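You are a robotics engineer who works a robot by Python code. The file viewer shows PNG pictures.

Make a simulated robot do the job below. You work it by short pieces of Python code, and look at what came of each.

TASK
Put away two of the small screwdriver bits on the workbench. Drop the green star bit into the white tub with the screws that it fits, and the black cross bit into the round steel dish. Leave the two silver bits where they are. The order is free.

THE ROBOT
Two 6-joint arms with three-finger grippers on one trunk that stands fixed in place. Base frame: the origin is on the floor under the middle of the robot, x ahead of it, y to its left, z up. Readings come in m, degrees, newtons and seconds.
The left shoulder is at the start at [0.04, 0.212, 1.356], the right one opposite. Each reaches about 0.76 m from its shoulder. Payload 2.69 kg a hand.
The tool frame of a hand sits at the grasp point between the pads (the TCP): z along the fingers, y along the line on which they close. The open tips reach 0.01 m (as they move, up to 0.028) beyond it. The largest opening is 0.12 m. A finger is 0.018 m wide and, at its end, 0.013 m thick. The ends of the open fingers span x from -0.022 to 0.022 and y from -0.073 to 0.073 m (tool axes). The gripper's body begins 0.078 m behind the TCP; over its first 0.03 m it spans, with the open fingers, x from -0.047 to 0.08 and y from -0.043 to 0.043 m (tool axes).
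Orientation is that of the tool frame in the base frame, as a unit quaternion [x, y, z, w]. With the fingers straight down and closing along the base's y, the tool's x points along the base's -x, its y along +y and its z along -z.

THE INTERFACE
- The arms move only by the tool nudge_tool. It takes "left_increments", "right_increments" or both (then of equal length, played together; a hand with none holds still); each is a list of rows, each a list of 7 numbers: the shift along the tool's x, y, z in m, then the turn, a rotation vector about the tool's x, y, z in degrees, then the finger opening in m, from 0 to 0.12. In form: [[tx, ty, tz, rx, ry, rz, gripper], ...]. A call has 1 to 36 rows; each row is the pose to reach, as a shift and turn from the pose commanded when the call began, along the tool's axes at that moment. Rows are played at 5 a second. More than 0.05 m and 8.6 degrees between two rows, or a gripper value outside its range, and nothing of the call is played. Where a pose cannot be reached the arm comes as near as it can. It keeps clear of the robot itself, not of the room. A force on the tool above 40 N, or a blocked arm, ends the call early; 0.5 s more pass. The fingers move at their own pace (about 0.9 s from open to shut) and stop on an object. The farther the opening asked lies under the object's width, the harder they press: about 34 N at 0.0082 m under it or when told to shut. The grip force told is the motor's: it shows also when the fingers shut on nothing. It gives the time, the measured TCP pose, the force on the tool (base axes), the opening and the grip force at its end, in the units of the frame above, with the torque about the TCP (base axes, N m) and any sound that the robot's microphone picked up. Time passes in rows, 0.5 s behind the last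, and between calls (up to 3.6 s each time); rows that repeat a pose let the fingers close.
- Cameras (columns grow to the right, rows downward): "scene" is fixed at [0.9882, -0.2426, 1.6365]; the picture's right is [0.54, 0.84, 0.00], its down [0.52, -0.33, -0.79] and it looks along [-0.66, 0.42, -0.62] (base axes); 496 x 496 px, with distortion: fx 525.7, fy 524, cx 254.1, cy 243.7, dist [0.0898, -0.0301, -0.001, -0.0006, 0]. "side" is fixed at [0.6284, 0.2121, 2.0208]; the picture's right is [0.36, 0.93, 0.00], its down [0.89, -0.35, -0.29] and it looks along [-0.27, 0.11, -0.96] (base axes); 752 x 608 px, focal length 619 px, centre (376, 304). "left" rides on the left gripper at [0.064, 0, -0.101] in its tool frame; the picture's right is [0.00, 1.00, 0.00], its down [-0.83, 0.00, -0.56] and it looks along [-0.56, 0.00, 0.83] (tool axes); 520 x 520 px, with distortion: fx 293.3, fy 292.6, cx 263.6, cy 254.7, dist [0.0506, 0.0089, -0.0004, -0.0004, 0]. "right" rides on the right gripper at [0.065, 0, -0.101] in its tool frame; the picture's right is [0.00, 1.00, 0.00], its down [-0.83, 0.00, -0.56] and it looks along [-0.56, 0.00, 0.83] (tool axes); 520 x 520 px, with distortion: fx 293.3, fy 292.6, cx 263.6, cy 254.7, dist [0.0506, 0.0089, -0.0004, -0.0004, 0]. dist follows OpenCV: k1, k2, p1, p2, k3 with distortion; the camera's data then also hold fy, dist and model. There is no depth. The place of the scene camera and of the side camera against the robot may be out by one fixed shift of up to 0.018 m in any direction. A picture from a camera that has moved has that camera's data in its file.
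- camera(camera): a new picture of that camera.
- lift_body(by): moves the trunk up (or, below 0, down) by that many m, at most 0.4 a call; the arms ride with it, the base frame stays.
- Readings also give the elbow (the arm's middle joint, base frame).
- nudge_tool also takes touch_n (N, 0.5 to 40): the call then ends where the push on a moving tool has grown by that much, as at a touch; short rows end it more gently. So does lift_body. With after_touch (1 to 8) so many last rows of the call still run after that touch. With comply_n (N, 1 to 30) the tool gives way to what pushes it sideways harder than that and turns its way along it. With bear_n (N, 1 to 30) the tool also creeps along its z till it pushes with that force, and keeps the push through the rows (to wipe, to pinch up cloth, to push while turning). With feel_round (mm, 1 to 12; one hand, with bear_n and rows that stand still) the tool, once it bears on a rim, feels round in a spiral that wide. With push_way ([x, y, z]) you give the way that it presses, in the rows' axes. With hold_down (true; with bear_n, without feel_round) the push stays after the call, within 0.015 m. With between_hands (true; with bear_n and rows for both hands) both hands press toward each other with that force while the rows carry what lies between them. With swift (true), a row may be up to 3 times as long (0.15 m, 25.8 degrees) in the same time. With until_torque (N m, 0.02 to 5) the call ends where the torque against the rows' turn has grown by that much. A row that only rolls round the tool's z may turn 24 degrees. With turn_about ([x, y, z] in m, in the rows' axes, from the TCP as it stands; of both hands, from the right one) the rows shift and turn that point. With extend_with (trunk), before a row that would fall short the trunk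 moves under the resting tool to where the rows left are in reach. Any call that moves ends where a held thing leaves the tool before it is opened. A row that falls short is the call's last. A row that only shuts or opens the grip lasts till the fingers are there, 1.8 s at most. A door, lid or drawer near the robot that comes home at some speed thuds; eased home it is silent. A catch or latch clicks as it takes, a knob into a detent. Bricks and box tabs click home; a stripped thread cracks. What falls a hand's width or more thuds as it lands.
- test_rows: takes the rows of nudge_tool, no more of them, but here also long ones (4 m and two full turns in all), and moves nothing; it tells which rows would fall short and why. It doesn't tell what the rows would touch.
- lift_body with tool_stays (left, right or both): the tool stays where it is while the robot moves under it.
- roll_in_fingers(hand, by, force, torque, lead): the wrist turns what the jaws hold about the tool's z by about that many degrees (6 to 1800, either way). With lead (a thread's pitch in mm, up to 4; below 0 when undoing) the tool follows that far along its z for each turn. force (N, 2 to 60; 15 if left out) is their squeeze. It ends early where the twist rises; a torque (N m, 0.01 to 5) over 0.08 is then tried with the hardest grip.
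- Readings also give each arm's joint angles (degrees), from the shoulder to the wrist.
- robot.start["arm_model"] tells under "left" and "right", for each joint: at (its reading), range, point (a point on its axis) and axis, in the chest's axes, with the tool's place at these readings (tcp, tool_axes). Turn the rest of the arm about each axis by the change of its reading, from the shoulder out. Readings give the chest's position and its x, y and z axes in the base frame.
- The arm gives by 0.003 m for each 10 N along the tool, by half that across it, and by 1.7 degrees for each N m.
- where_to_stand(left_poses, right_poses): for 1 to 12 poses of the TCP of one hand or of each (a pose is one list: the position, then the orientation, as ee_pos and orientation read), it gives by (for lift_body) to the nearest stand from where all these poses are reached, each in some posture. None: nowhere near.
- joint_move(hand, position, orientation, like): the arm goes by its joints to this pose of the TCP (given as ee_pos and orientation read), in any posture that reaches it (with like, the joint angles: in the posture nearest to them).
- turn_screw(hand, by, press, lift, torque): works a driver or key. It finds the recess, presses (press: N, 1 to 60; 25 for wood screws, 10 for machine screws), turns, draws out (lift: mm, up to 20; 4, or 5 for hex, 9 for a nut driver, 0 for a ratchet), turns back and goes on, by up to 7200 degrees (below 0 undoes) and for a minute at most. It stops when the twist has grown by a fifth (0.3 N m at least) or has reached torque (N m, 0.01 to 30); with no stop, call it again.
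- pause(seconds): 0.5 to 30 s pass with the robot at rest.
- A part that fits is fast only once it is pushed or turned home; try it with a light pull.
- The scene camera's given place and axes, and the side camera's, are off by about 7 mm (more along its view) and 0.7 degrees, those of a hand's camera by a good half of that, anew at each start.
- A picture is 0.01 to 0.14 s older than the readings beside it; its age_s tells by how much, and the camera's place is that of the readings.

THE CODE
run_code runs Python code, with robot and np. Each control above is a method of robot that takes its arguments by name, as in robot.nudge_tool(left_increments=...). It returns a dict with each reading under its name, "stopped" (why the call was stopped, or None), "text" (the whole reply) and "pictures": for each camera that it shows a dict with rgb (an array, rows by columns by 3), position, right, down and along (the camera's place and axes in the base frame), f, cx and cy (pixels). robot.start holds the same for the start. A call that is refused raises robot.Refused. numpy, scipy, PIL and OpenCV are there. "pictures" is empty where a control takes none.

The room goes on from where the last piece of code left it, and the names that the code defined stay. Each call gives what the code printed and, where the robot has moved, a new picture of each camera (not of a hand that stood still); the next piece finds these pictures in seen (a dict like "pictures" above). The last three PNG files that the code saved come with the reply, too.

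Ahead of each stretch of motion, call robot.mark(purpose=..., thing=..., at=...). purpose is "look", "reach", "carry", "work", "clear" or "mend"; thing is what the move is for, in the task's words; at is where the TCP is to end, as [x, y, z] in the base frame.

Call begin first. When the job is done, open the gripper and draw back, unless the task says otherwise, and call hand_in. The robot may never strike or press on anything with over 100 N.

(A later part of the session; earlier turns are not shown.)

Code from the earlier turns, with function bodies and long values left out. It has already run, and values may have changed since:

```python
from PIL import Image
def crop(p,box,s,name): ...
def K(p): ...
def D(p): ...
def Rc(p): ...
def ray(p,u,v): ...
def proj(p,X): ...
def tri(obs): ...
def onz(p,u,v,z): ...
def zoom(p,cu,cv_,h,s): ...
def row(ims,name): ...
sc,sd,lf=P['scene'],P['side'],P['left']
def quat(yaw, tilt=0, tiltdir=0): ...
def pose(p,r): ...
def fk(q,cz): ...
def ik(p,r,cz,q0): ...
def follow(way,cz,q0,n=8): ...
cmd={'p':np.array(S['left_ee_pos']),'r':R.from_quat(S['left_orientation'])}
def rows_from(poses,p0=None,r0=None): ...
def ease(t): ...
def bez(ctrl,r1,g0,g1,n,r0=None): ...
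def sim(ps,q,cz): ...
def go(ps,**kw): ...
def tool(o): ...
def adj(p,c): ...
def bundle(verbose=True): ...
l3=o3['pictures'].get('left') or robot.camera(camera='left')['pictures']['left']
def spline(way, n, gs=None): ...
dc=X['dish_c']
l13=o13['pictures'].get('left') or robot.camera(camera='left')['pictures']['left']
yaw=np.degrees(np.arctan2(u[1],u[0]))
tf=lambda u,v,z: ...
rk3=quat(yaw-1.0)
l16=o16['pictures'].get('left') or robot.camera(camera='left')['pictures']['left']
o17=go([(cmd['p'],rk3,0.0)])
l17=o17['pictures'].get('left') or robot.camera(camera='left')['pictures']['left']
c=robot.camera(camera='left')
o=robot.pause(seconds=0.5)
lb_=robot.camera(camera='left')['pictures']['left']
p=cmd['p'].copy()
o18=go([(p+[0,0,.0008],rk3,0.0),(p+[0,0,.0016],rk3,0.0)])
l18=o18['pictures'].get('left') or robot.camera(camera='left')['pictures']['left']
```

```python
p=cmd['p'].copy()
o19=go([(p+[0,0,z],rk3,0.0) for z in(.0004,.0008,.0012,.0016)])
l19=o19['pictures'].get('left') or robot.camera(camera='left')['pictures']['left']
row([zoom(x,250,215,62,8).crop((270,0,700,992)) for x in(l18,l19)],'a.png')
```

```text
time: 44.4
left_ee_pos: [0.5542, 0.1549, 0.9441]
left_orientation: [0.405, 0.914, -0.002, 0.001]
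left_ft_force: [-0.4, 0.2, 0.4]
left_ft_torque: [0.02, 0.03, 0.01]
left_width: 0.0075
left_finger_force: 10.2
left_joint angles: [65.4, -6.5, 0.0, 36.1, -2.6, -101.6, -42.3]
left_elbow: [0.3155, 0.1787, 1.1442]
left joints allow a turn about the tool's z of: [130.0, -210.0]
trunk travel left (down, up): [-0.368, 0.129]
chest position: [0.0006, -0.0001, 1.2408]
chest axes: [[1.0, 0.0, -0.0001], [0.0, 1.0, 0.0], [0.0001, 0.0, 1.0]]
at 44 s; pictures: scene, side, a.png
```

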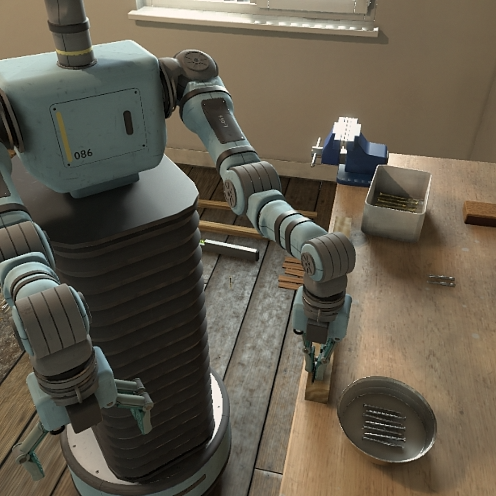

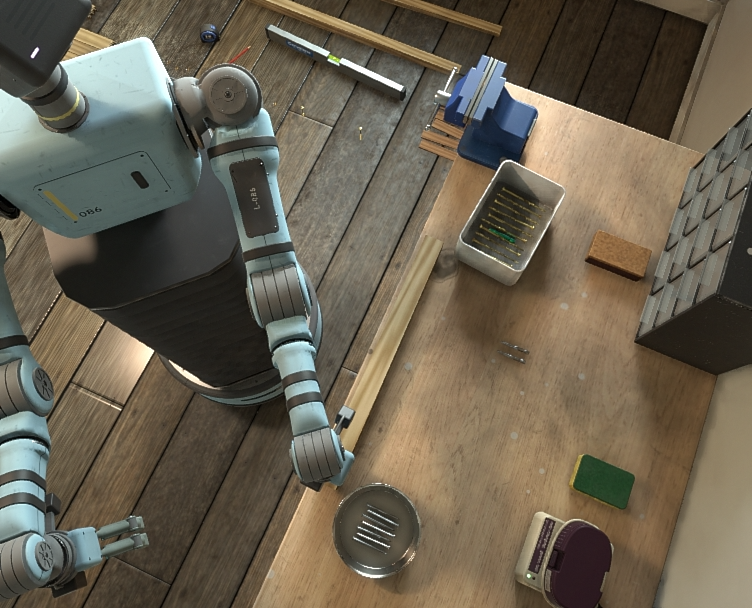

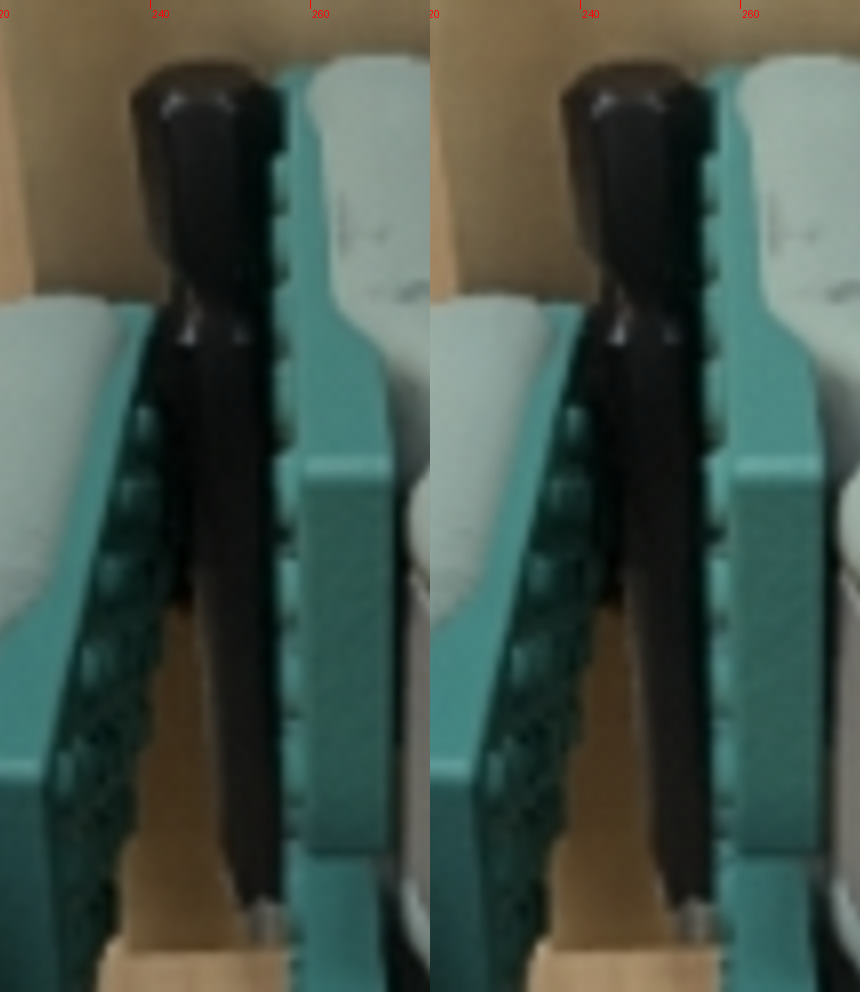

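```python
p=cmd['p'].copy();ey=rk3.apply([0,1,0])
robot.mark(purpose='carry',thing='black cross bit',at=[0.667,0.191,0.93])
o20=go([(p+[0,0,z]+ey*y,rk3,0.0) for y,z in((0,.0007),(.0005,.0014),(.002,.002),(.005,.0025),(.008,.003),(.010,.0035))])
l20=o20['pictures'].get('left') or robot.camera(camera='left')['pictures']['left']
row([zoom(x,250,215,62,8).crop((170,0,800,992)) for x in(l19,l20)],'a.png')
```

```text
time: 46.0
left_ee_pos: [0.5634, 0.1612, 0.9482]
left_orientation: [0.405, 0.915, -0.002, 0.0]
left_ft_force: [-0.7, 0.7, 0.4]
left_ft_torque: [-0.01, 0.02, 0.02]
left_width: 0.0075
left_finger_force: 10.4
left_joint angles: [69.3, -5.5, 0.0, 28.8, -1.8, -98.1, -42.8]
left_elbow: [0.3251, 0.1835, 1.1645]
left joints allow a turn about the tool's z of: [130.0, -210.0]
trunk travel left (down, up): [-0.368, 0.129]
chest position: [0.0008, -0.0001, 1.2408]
chest axes: [[1.0, 0.0, -0.0003], [0.0, 1.0, 0.0], [0.0003, 0.0, 1.0]]
at 46 s; pictures: scene, left, side, a.png
```

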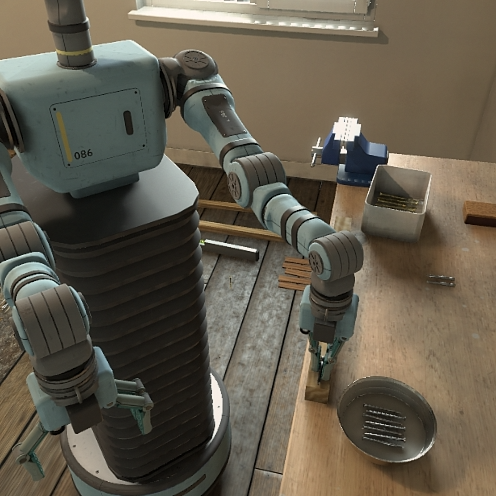

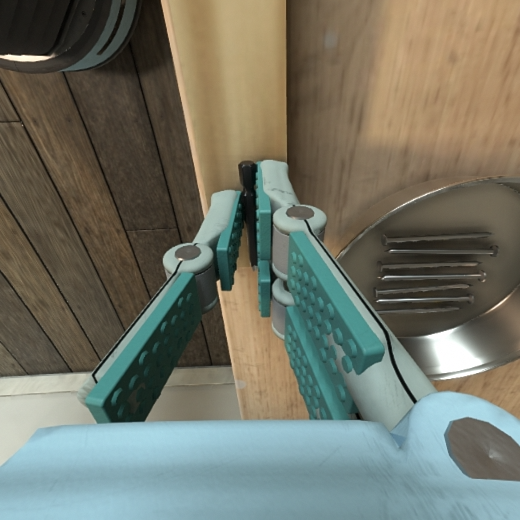

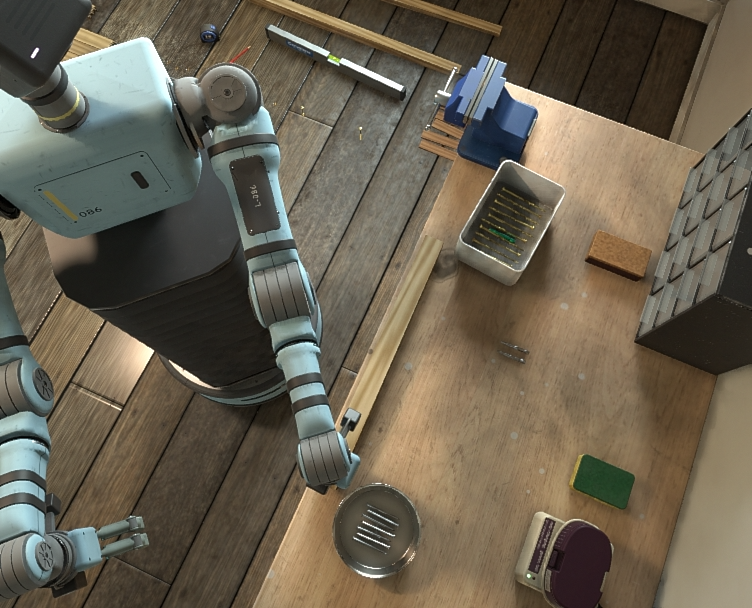

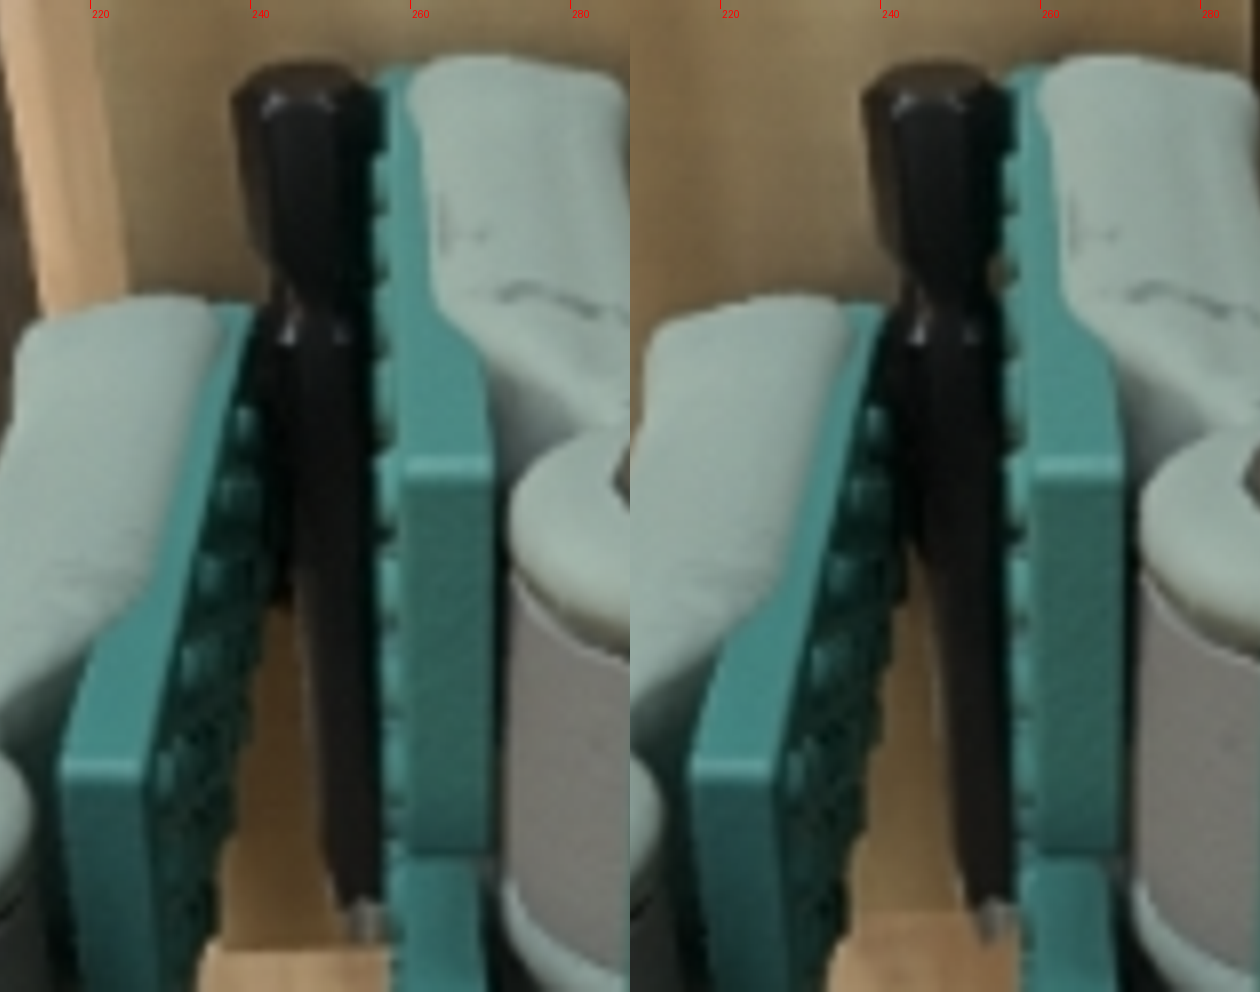

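```python
p=cmd['p'].copy()
o21=go([(p+[0,0,z],rk3,0.0) for z in(.0015,.004,.007,.010,.0125,.014)])
l21=o21['pictures'].get('left') or robot.camera(camera='left')['pictures']['left']
row([zoom(x,250,215,62,8).crop((170,0,800,992)) for x in(l20,l21)],'a.png')
```

```text
time: 47.4
left_ee_pos: [0.5622, 0.161, 0.9627]
left_orientation: [0.405, 0.915, -0.002, 0.001]
left_ft_force: [0.1, 0.4, -0.1]
left_ft_torque: [0.01, 0.02, -0.01]
left_width: 0.0075
left_finger_force: 9.9
left_joint angles: [69.6, -5.6, 0.0, 31.3, -1.8, -100.9, -42.8]
left_elbow: [0.3241, 0.1818, 1.1629]
left joints allow a turn about the tool's z of: [130.0, -210.0]
trunk travel left (down, up): [-0.368, 0.129]
chest position: [0.0008, -0.0001, 1.2408]
chest axes: [[1.0, 0.0, -0.0003], [0.0, 1.0, 0.0], [0.0003, 0.0, 1.0]]
at 47 s; pictures: scene, left, side, a.png
```

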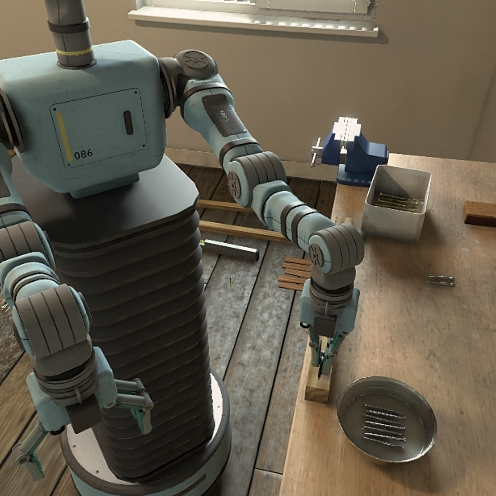

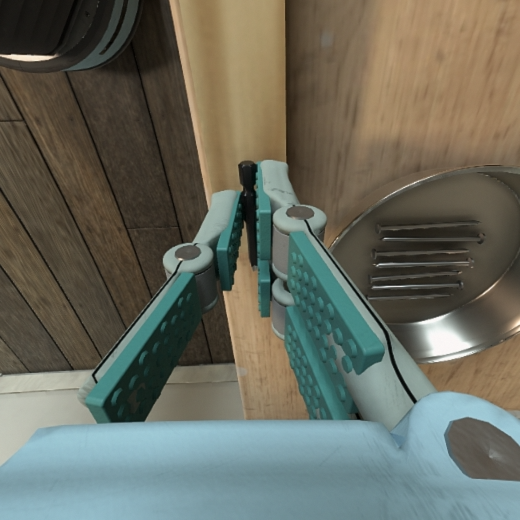

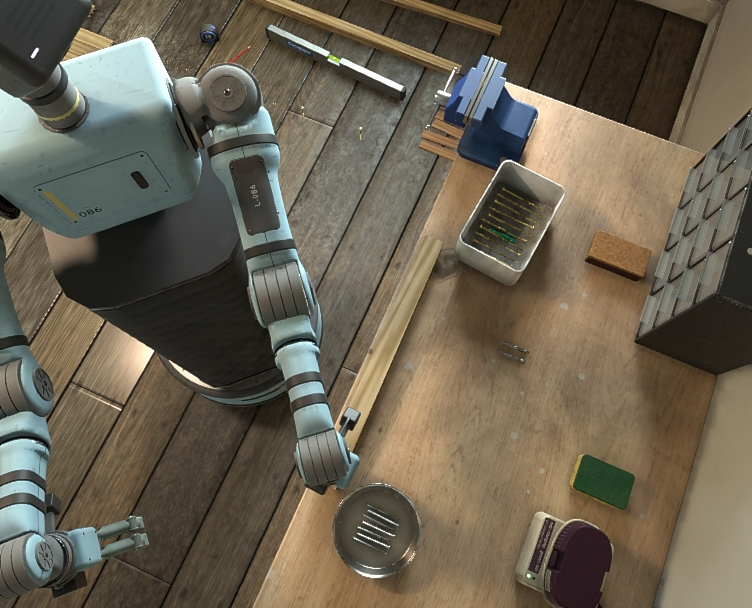

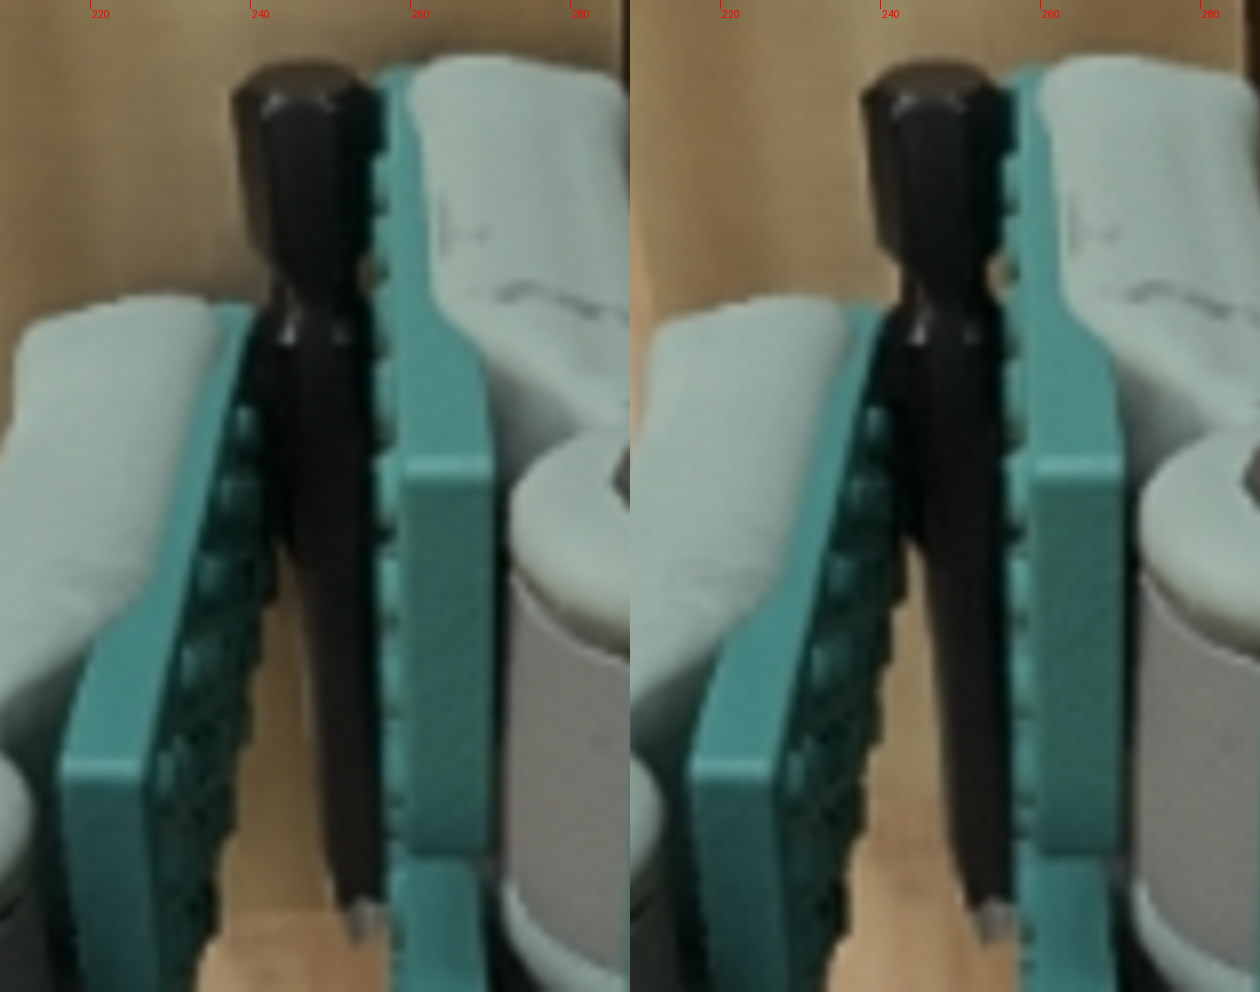

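```python
y3=yaw-1;rd=quat(y3,30,0)
ps=spline([((0.606,0.173,0.967),quat(y3,13,0),0),((0.651,0.186,0.958),quat(y3,25.5,0),0),((0.667,0.191,0.932),rd,0)],18)
t=robot.test_rows(left_increments=rows_from(ps))['text'];print(t)
ok=True
for p,r,_ in ps:
    Q=p+r.apply([[.023,0,.028],[-.035,0,.028],[.022,.017,.027],[0.009,-.017,.027],[.009,-.025,-.01]])
    rad=np.linalg.norm(Q[:,:2]-dc[:2],axis=1)
    ok&=bool(np.all((rad<0.052)|(Q[:,2]>0.927)))
print(ok)
if t.startswith('every') and ok:
    robot.mark(purpose='carry',thing='black cross bit',at=[0.667,0.191,0.932])
    o22=go(ps)
```

```text
every row is in reach
True
time: 51.3
left_ee_pos: [0.6674, 0.1919, 0.9331]
left_orientation: [0.39, 0.884, 0.105, 0.234]
left_ft_force: [-0.3, 0.4, 0.2]
left_ft_torque: [0.01, 0.03, -0.04]
left_width: 0.0075
left_finger_force: 10.4
left_joint angles: [64.7, -2.3, 0.0, 27.7, -2.3, -62.7, -45.2]
left_elbow: [0.3172, 0.2009, 1.1395]
left joints allow a turn about the tool's z of: [120.0, -210.0]
trunk travel left (down, up): [-0.368, 0.129]
chest position: [0.0008, -0.0001, 1.2408]
chest axes: [[1.0, 0.0, -0.0004], [0.0, 1.0, 0.0], [0.0004, 0.0, 1.0]]
at 51 s; pictures: scene, left, side
```

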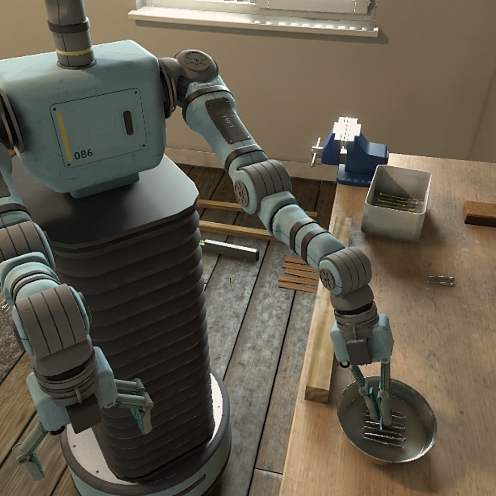

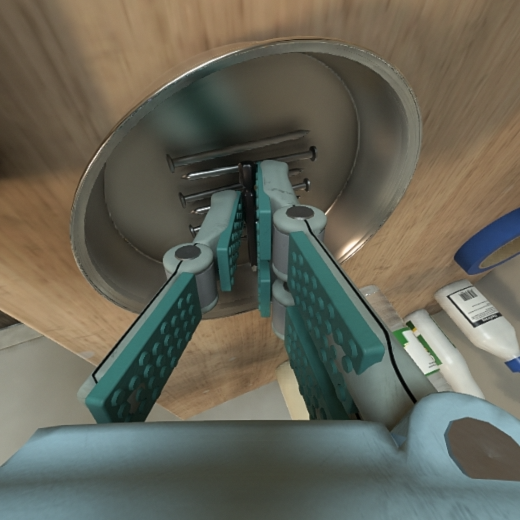

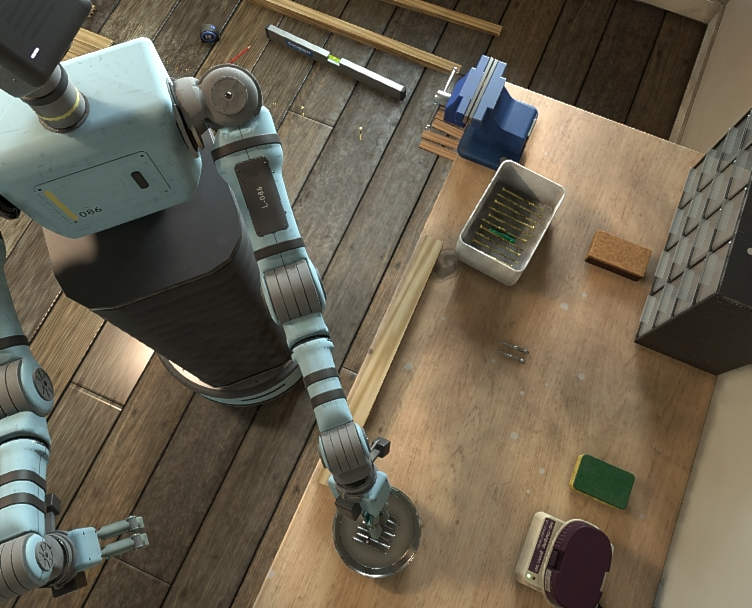

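```python
p=cmd['p'].copy()
back=spline([((0.655,0.193,0.985),rd,0.022),((0.60,0.21,1.06),rd,0.08)],8,gs=0.022)
ps=[(p,rd,0.022)]+back
t=robot.test_rows(left_increments=rows_from(ps))['text'];print(t)
if t.startswith('every'):
    robot.mark(purpose='clear',thing='black cross bit',at=[0.60,0.21,1.06])
    o23=go(ps)
    F={k:robot.camera(camera=k)['pictures'][k] for k in('scene','side','left')}
    row([zoom(F['scene'],388,420,60,5),zoom(F['side'],377,530,60,5),zoom(F['side'],512,228,60,5)],'a.png')
    row([Image.fromarray(x['rgb']).crop((300,130,660,600)).resize((720,940)) for x in(sd,F['side'])],'b.png')
```

```text
every row is in reach
time: 54.1
left_ee_pos: [0.5989, 0.2113, 1.0604]
left_orientation: [0.389, 0.884, 0.105, 0.237]
left_ft_force: [-0.3, -0.5, 0.7]
left_ft_torque: [-0.01, -0.01, -0.04]
left_width: 0.0798
left_finger_force: 0.0
left_joint angles: [56.5, -0.3, 0.0, 78.7, -0.4, -105.1, -47.4]
left_elbow: [0.3005, 0.2111, 1.1035]
left joints allow a turn about the tool's z of: [120.0, -220.0]
trunk travel left (down, up): [-0.368, 0.129]
chest position: [0.0008, -0.0001, 1.2408]
chest axes: [[1.0, 0.0, -0.0003], [0.0, 1.0, 0.0], [0.0003, 0.0, 1.0]]
at 54 s; pictures: scene, left, side, a.png, b.png
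```

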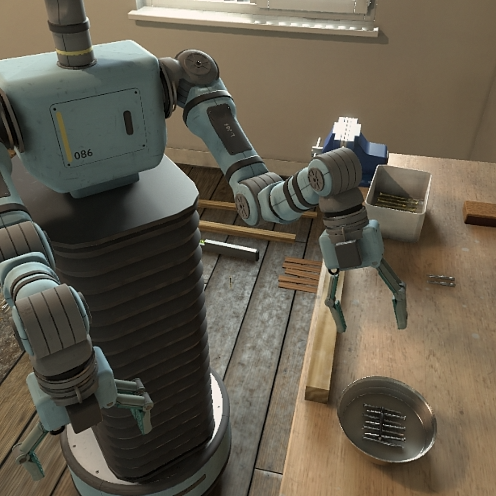

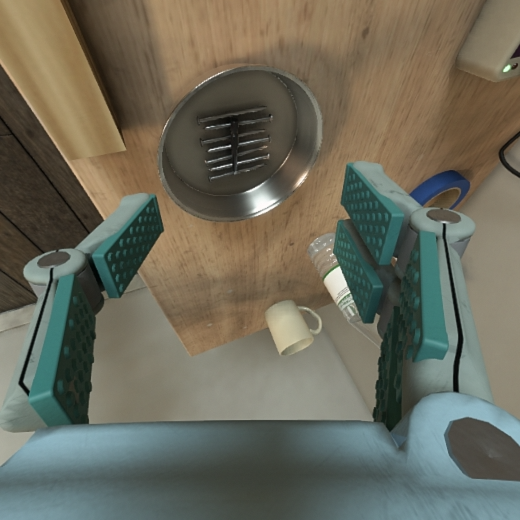

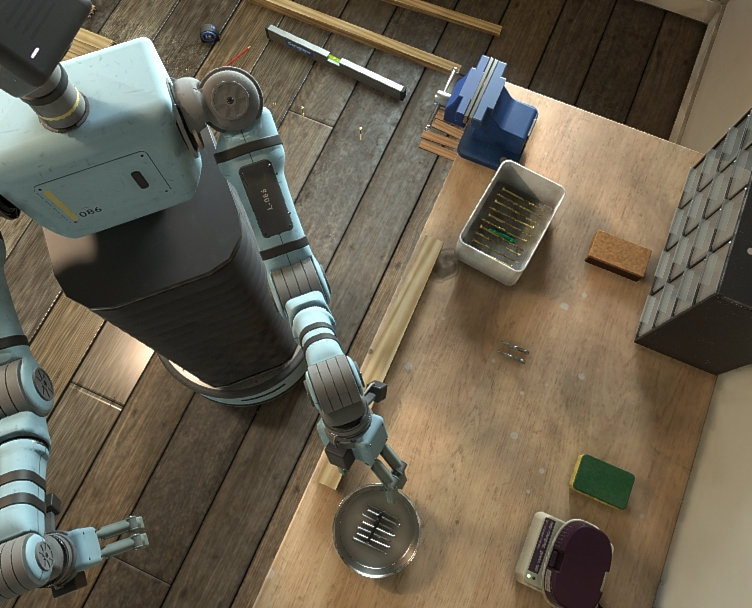

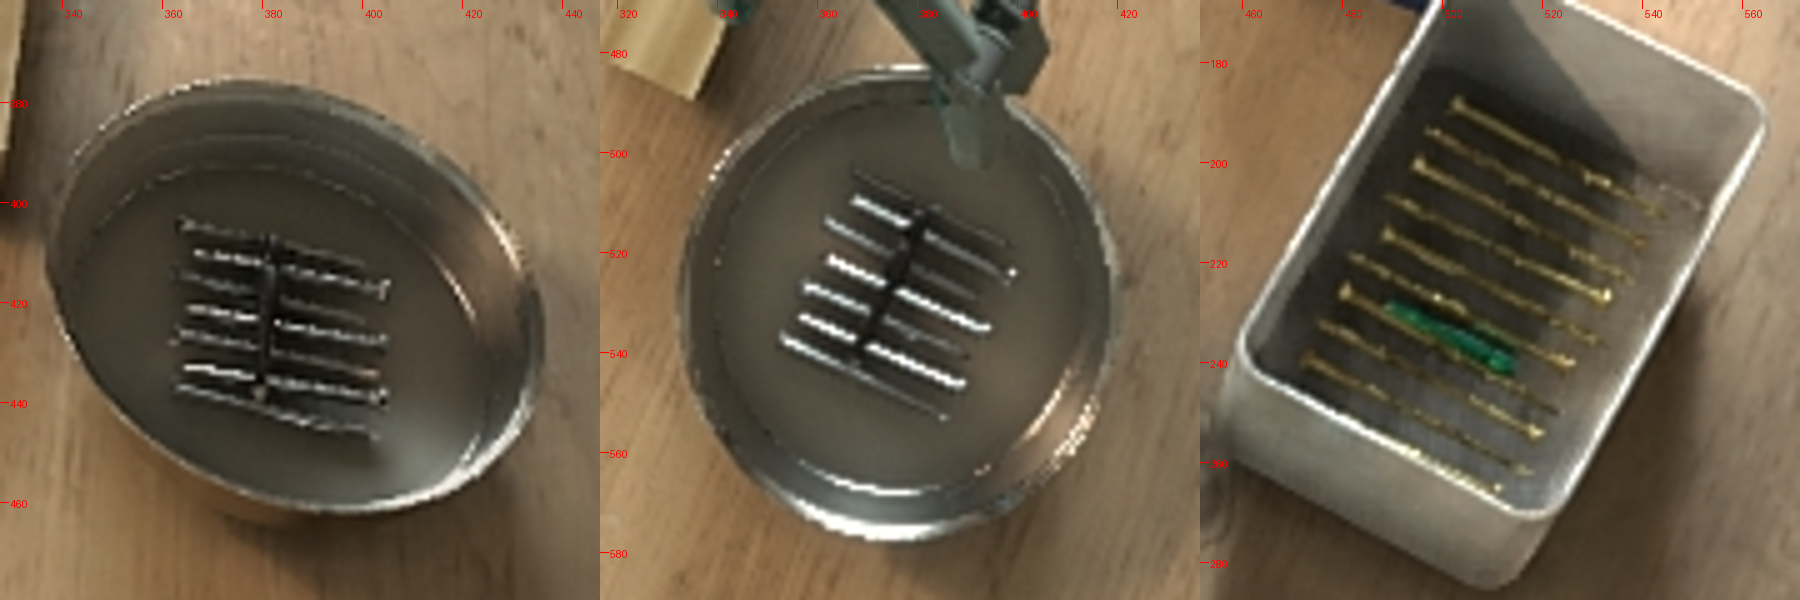

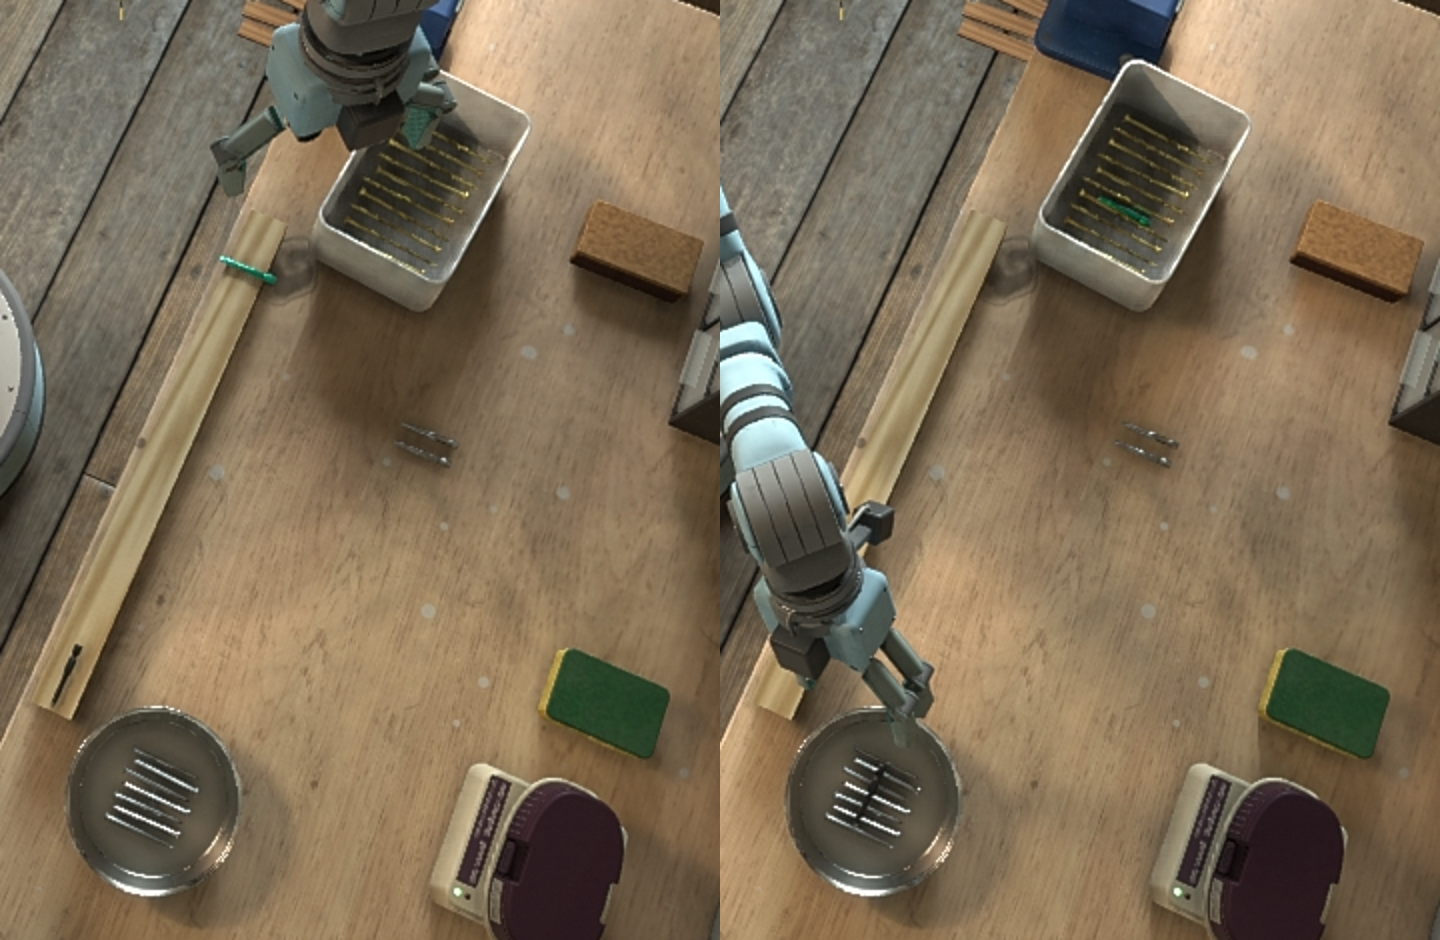

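Request:
hand_in()

```text
Handed in.
```

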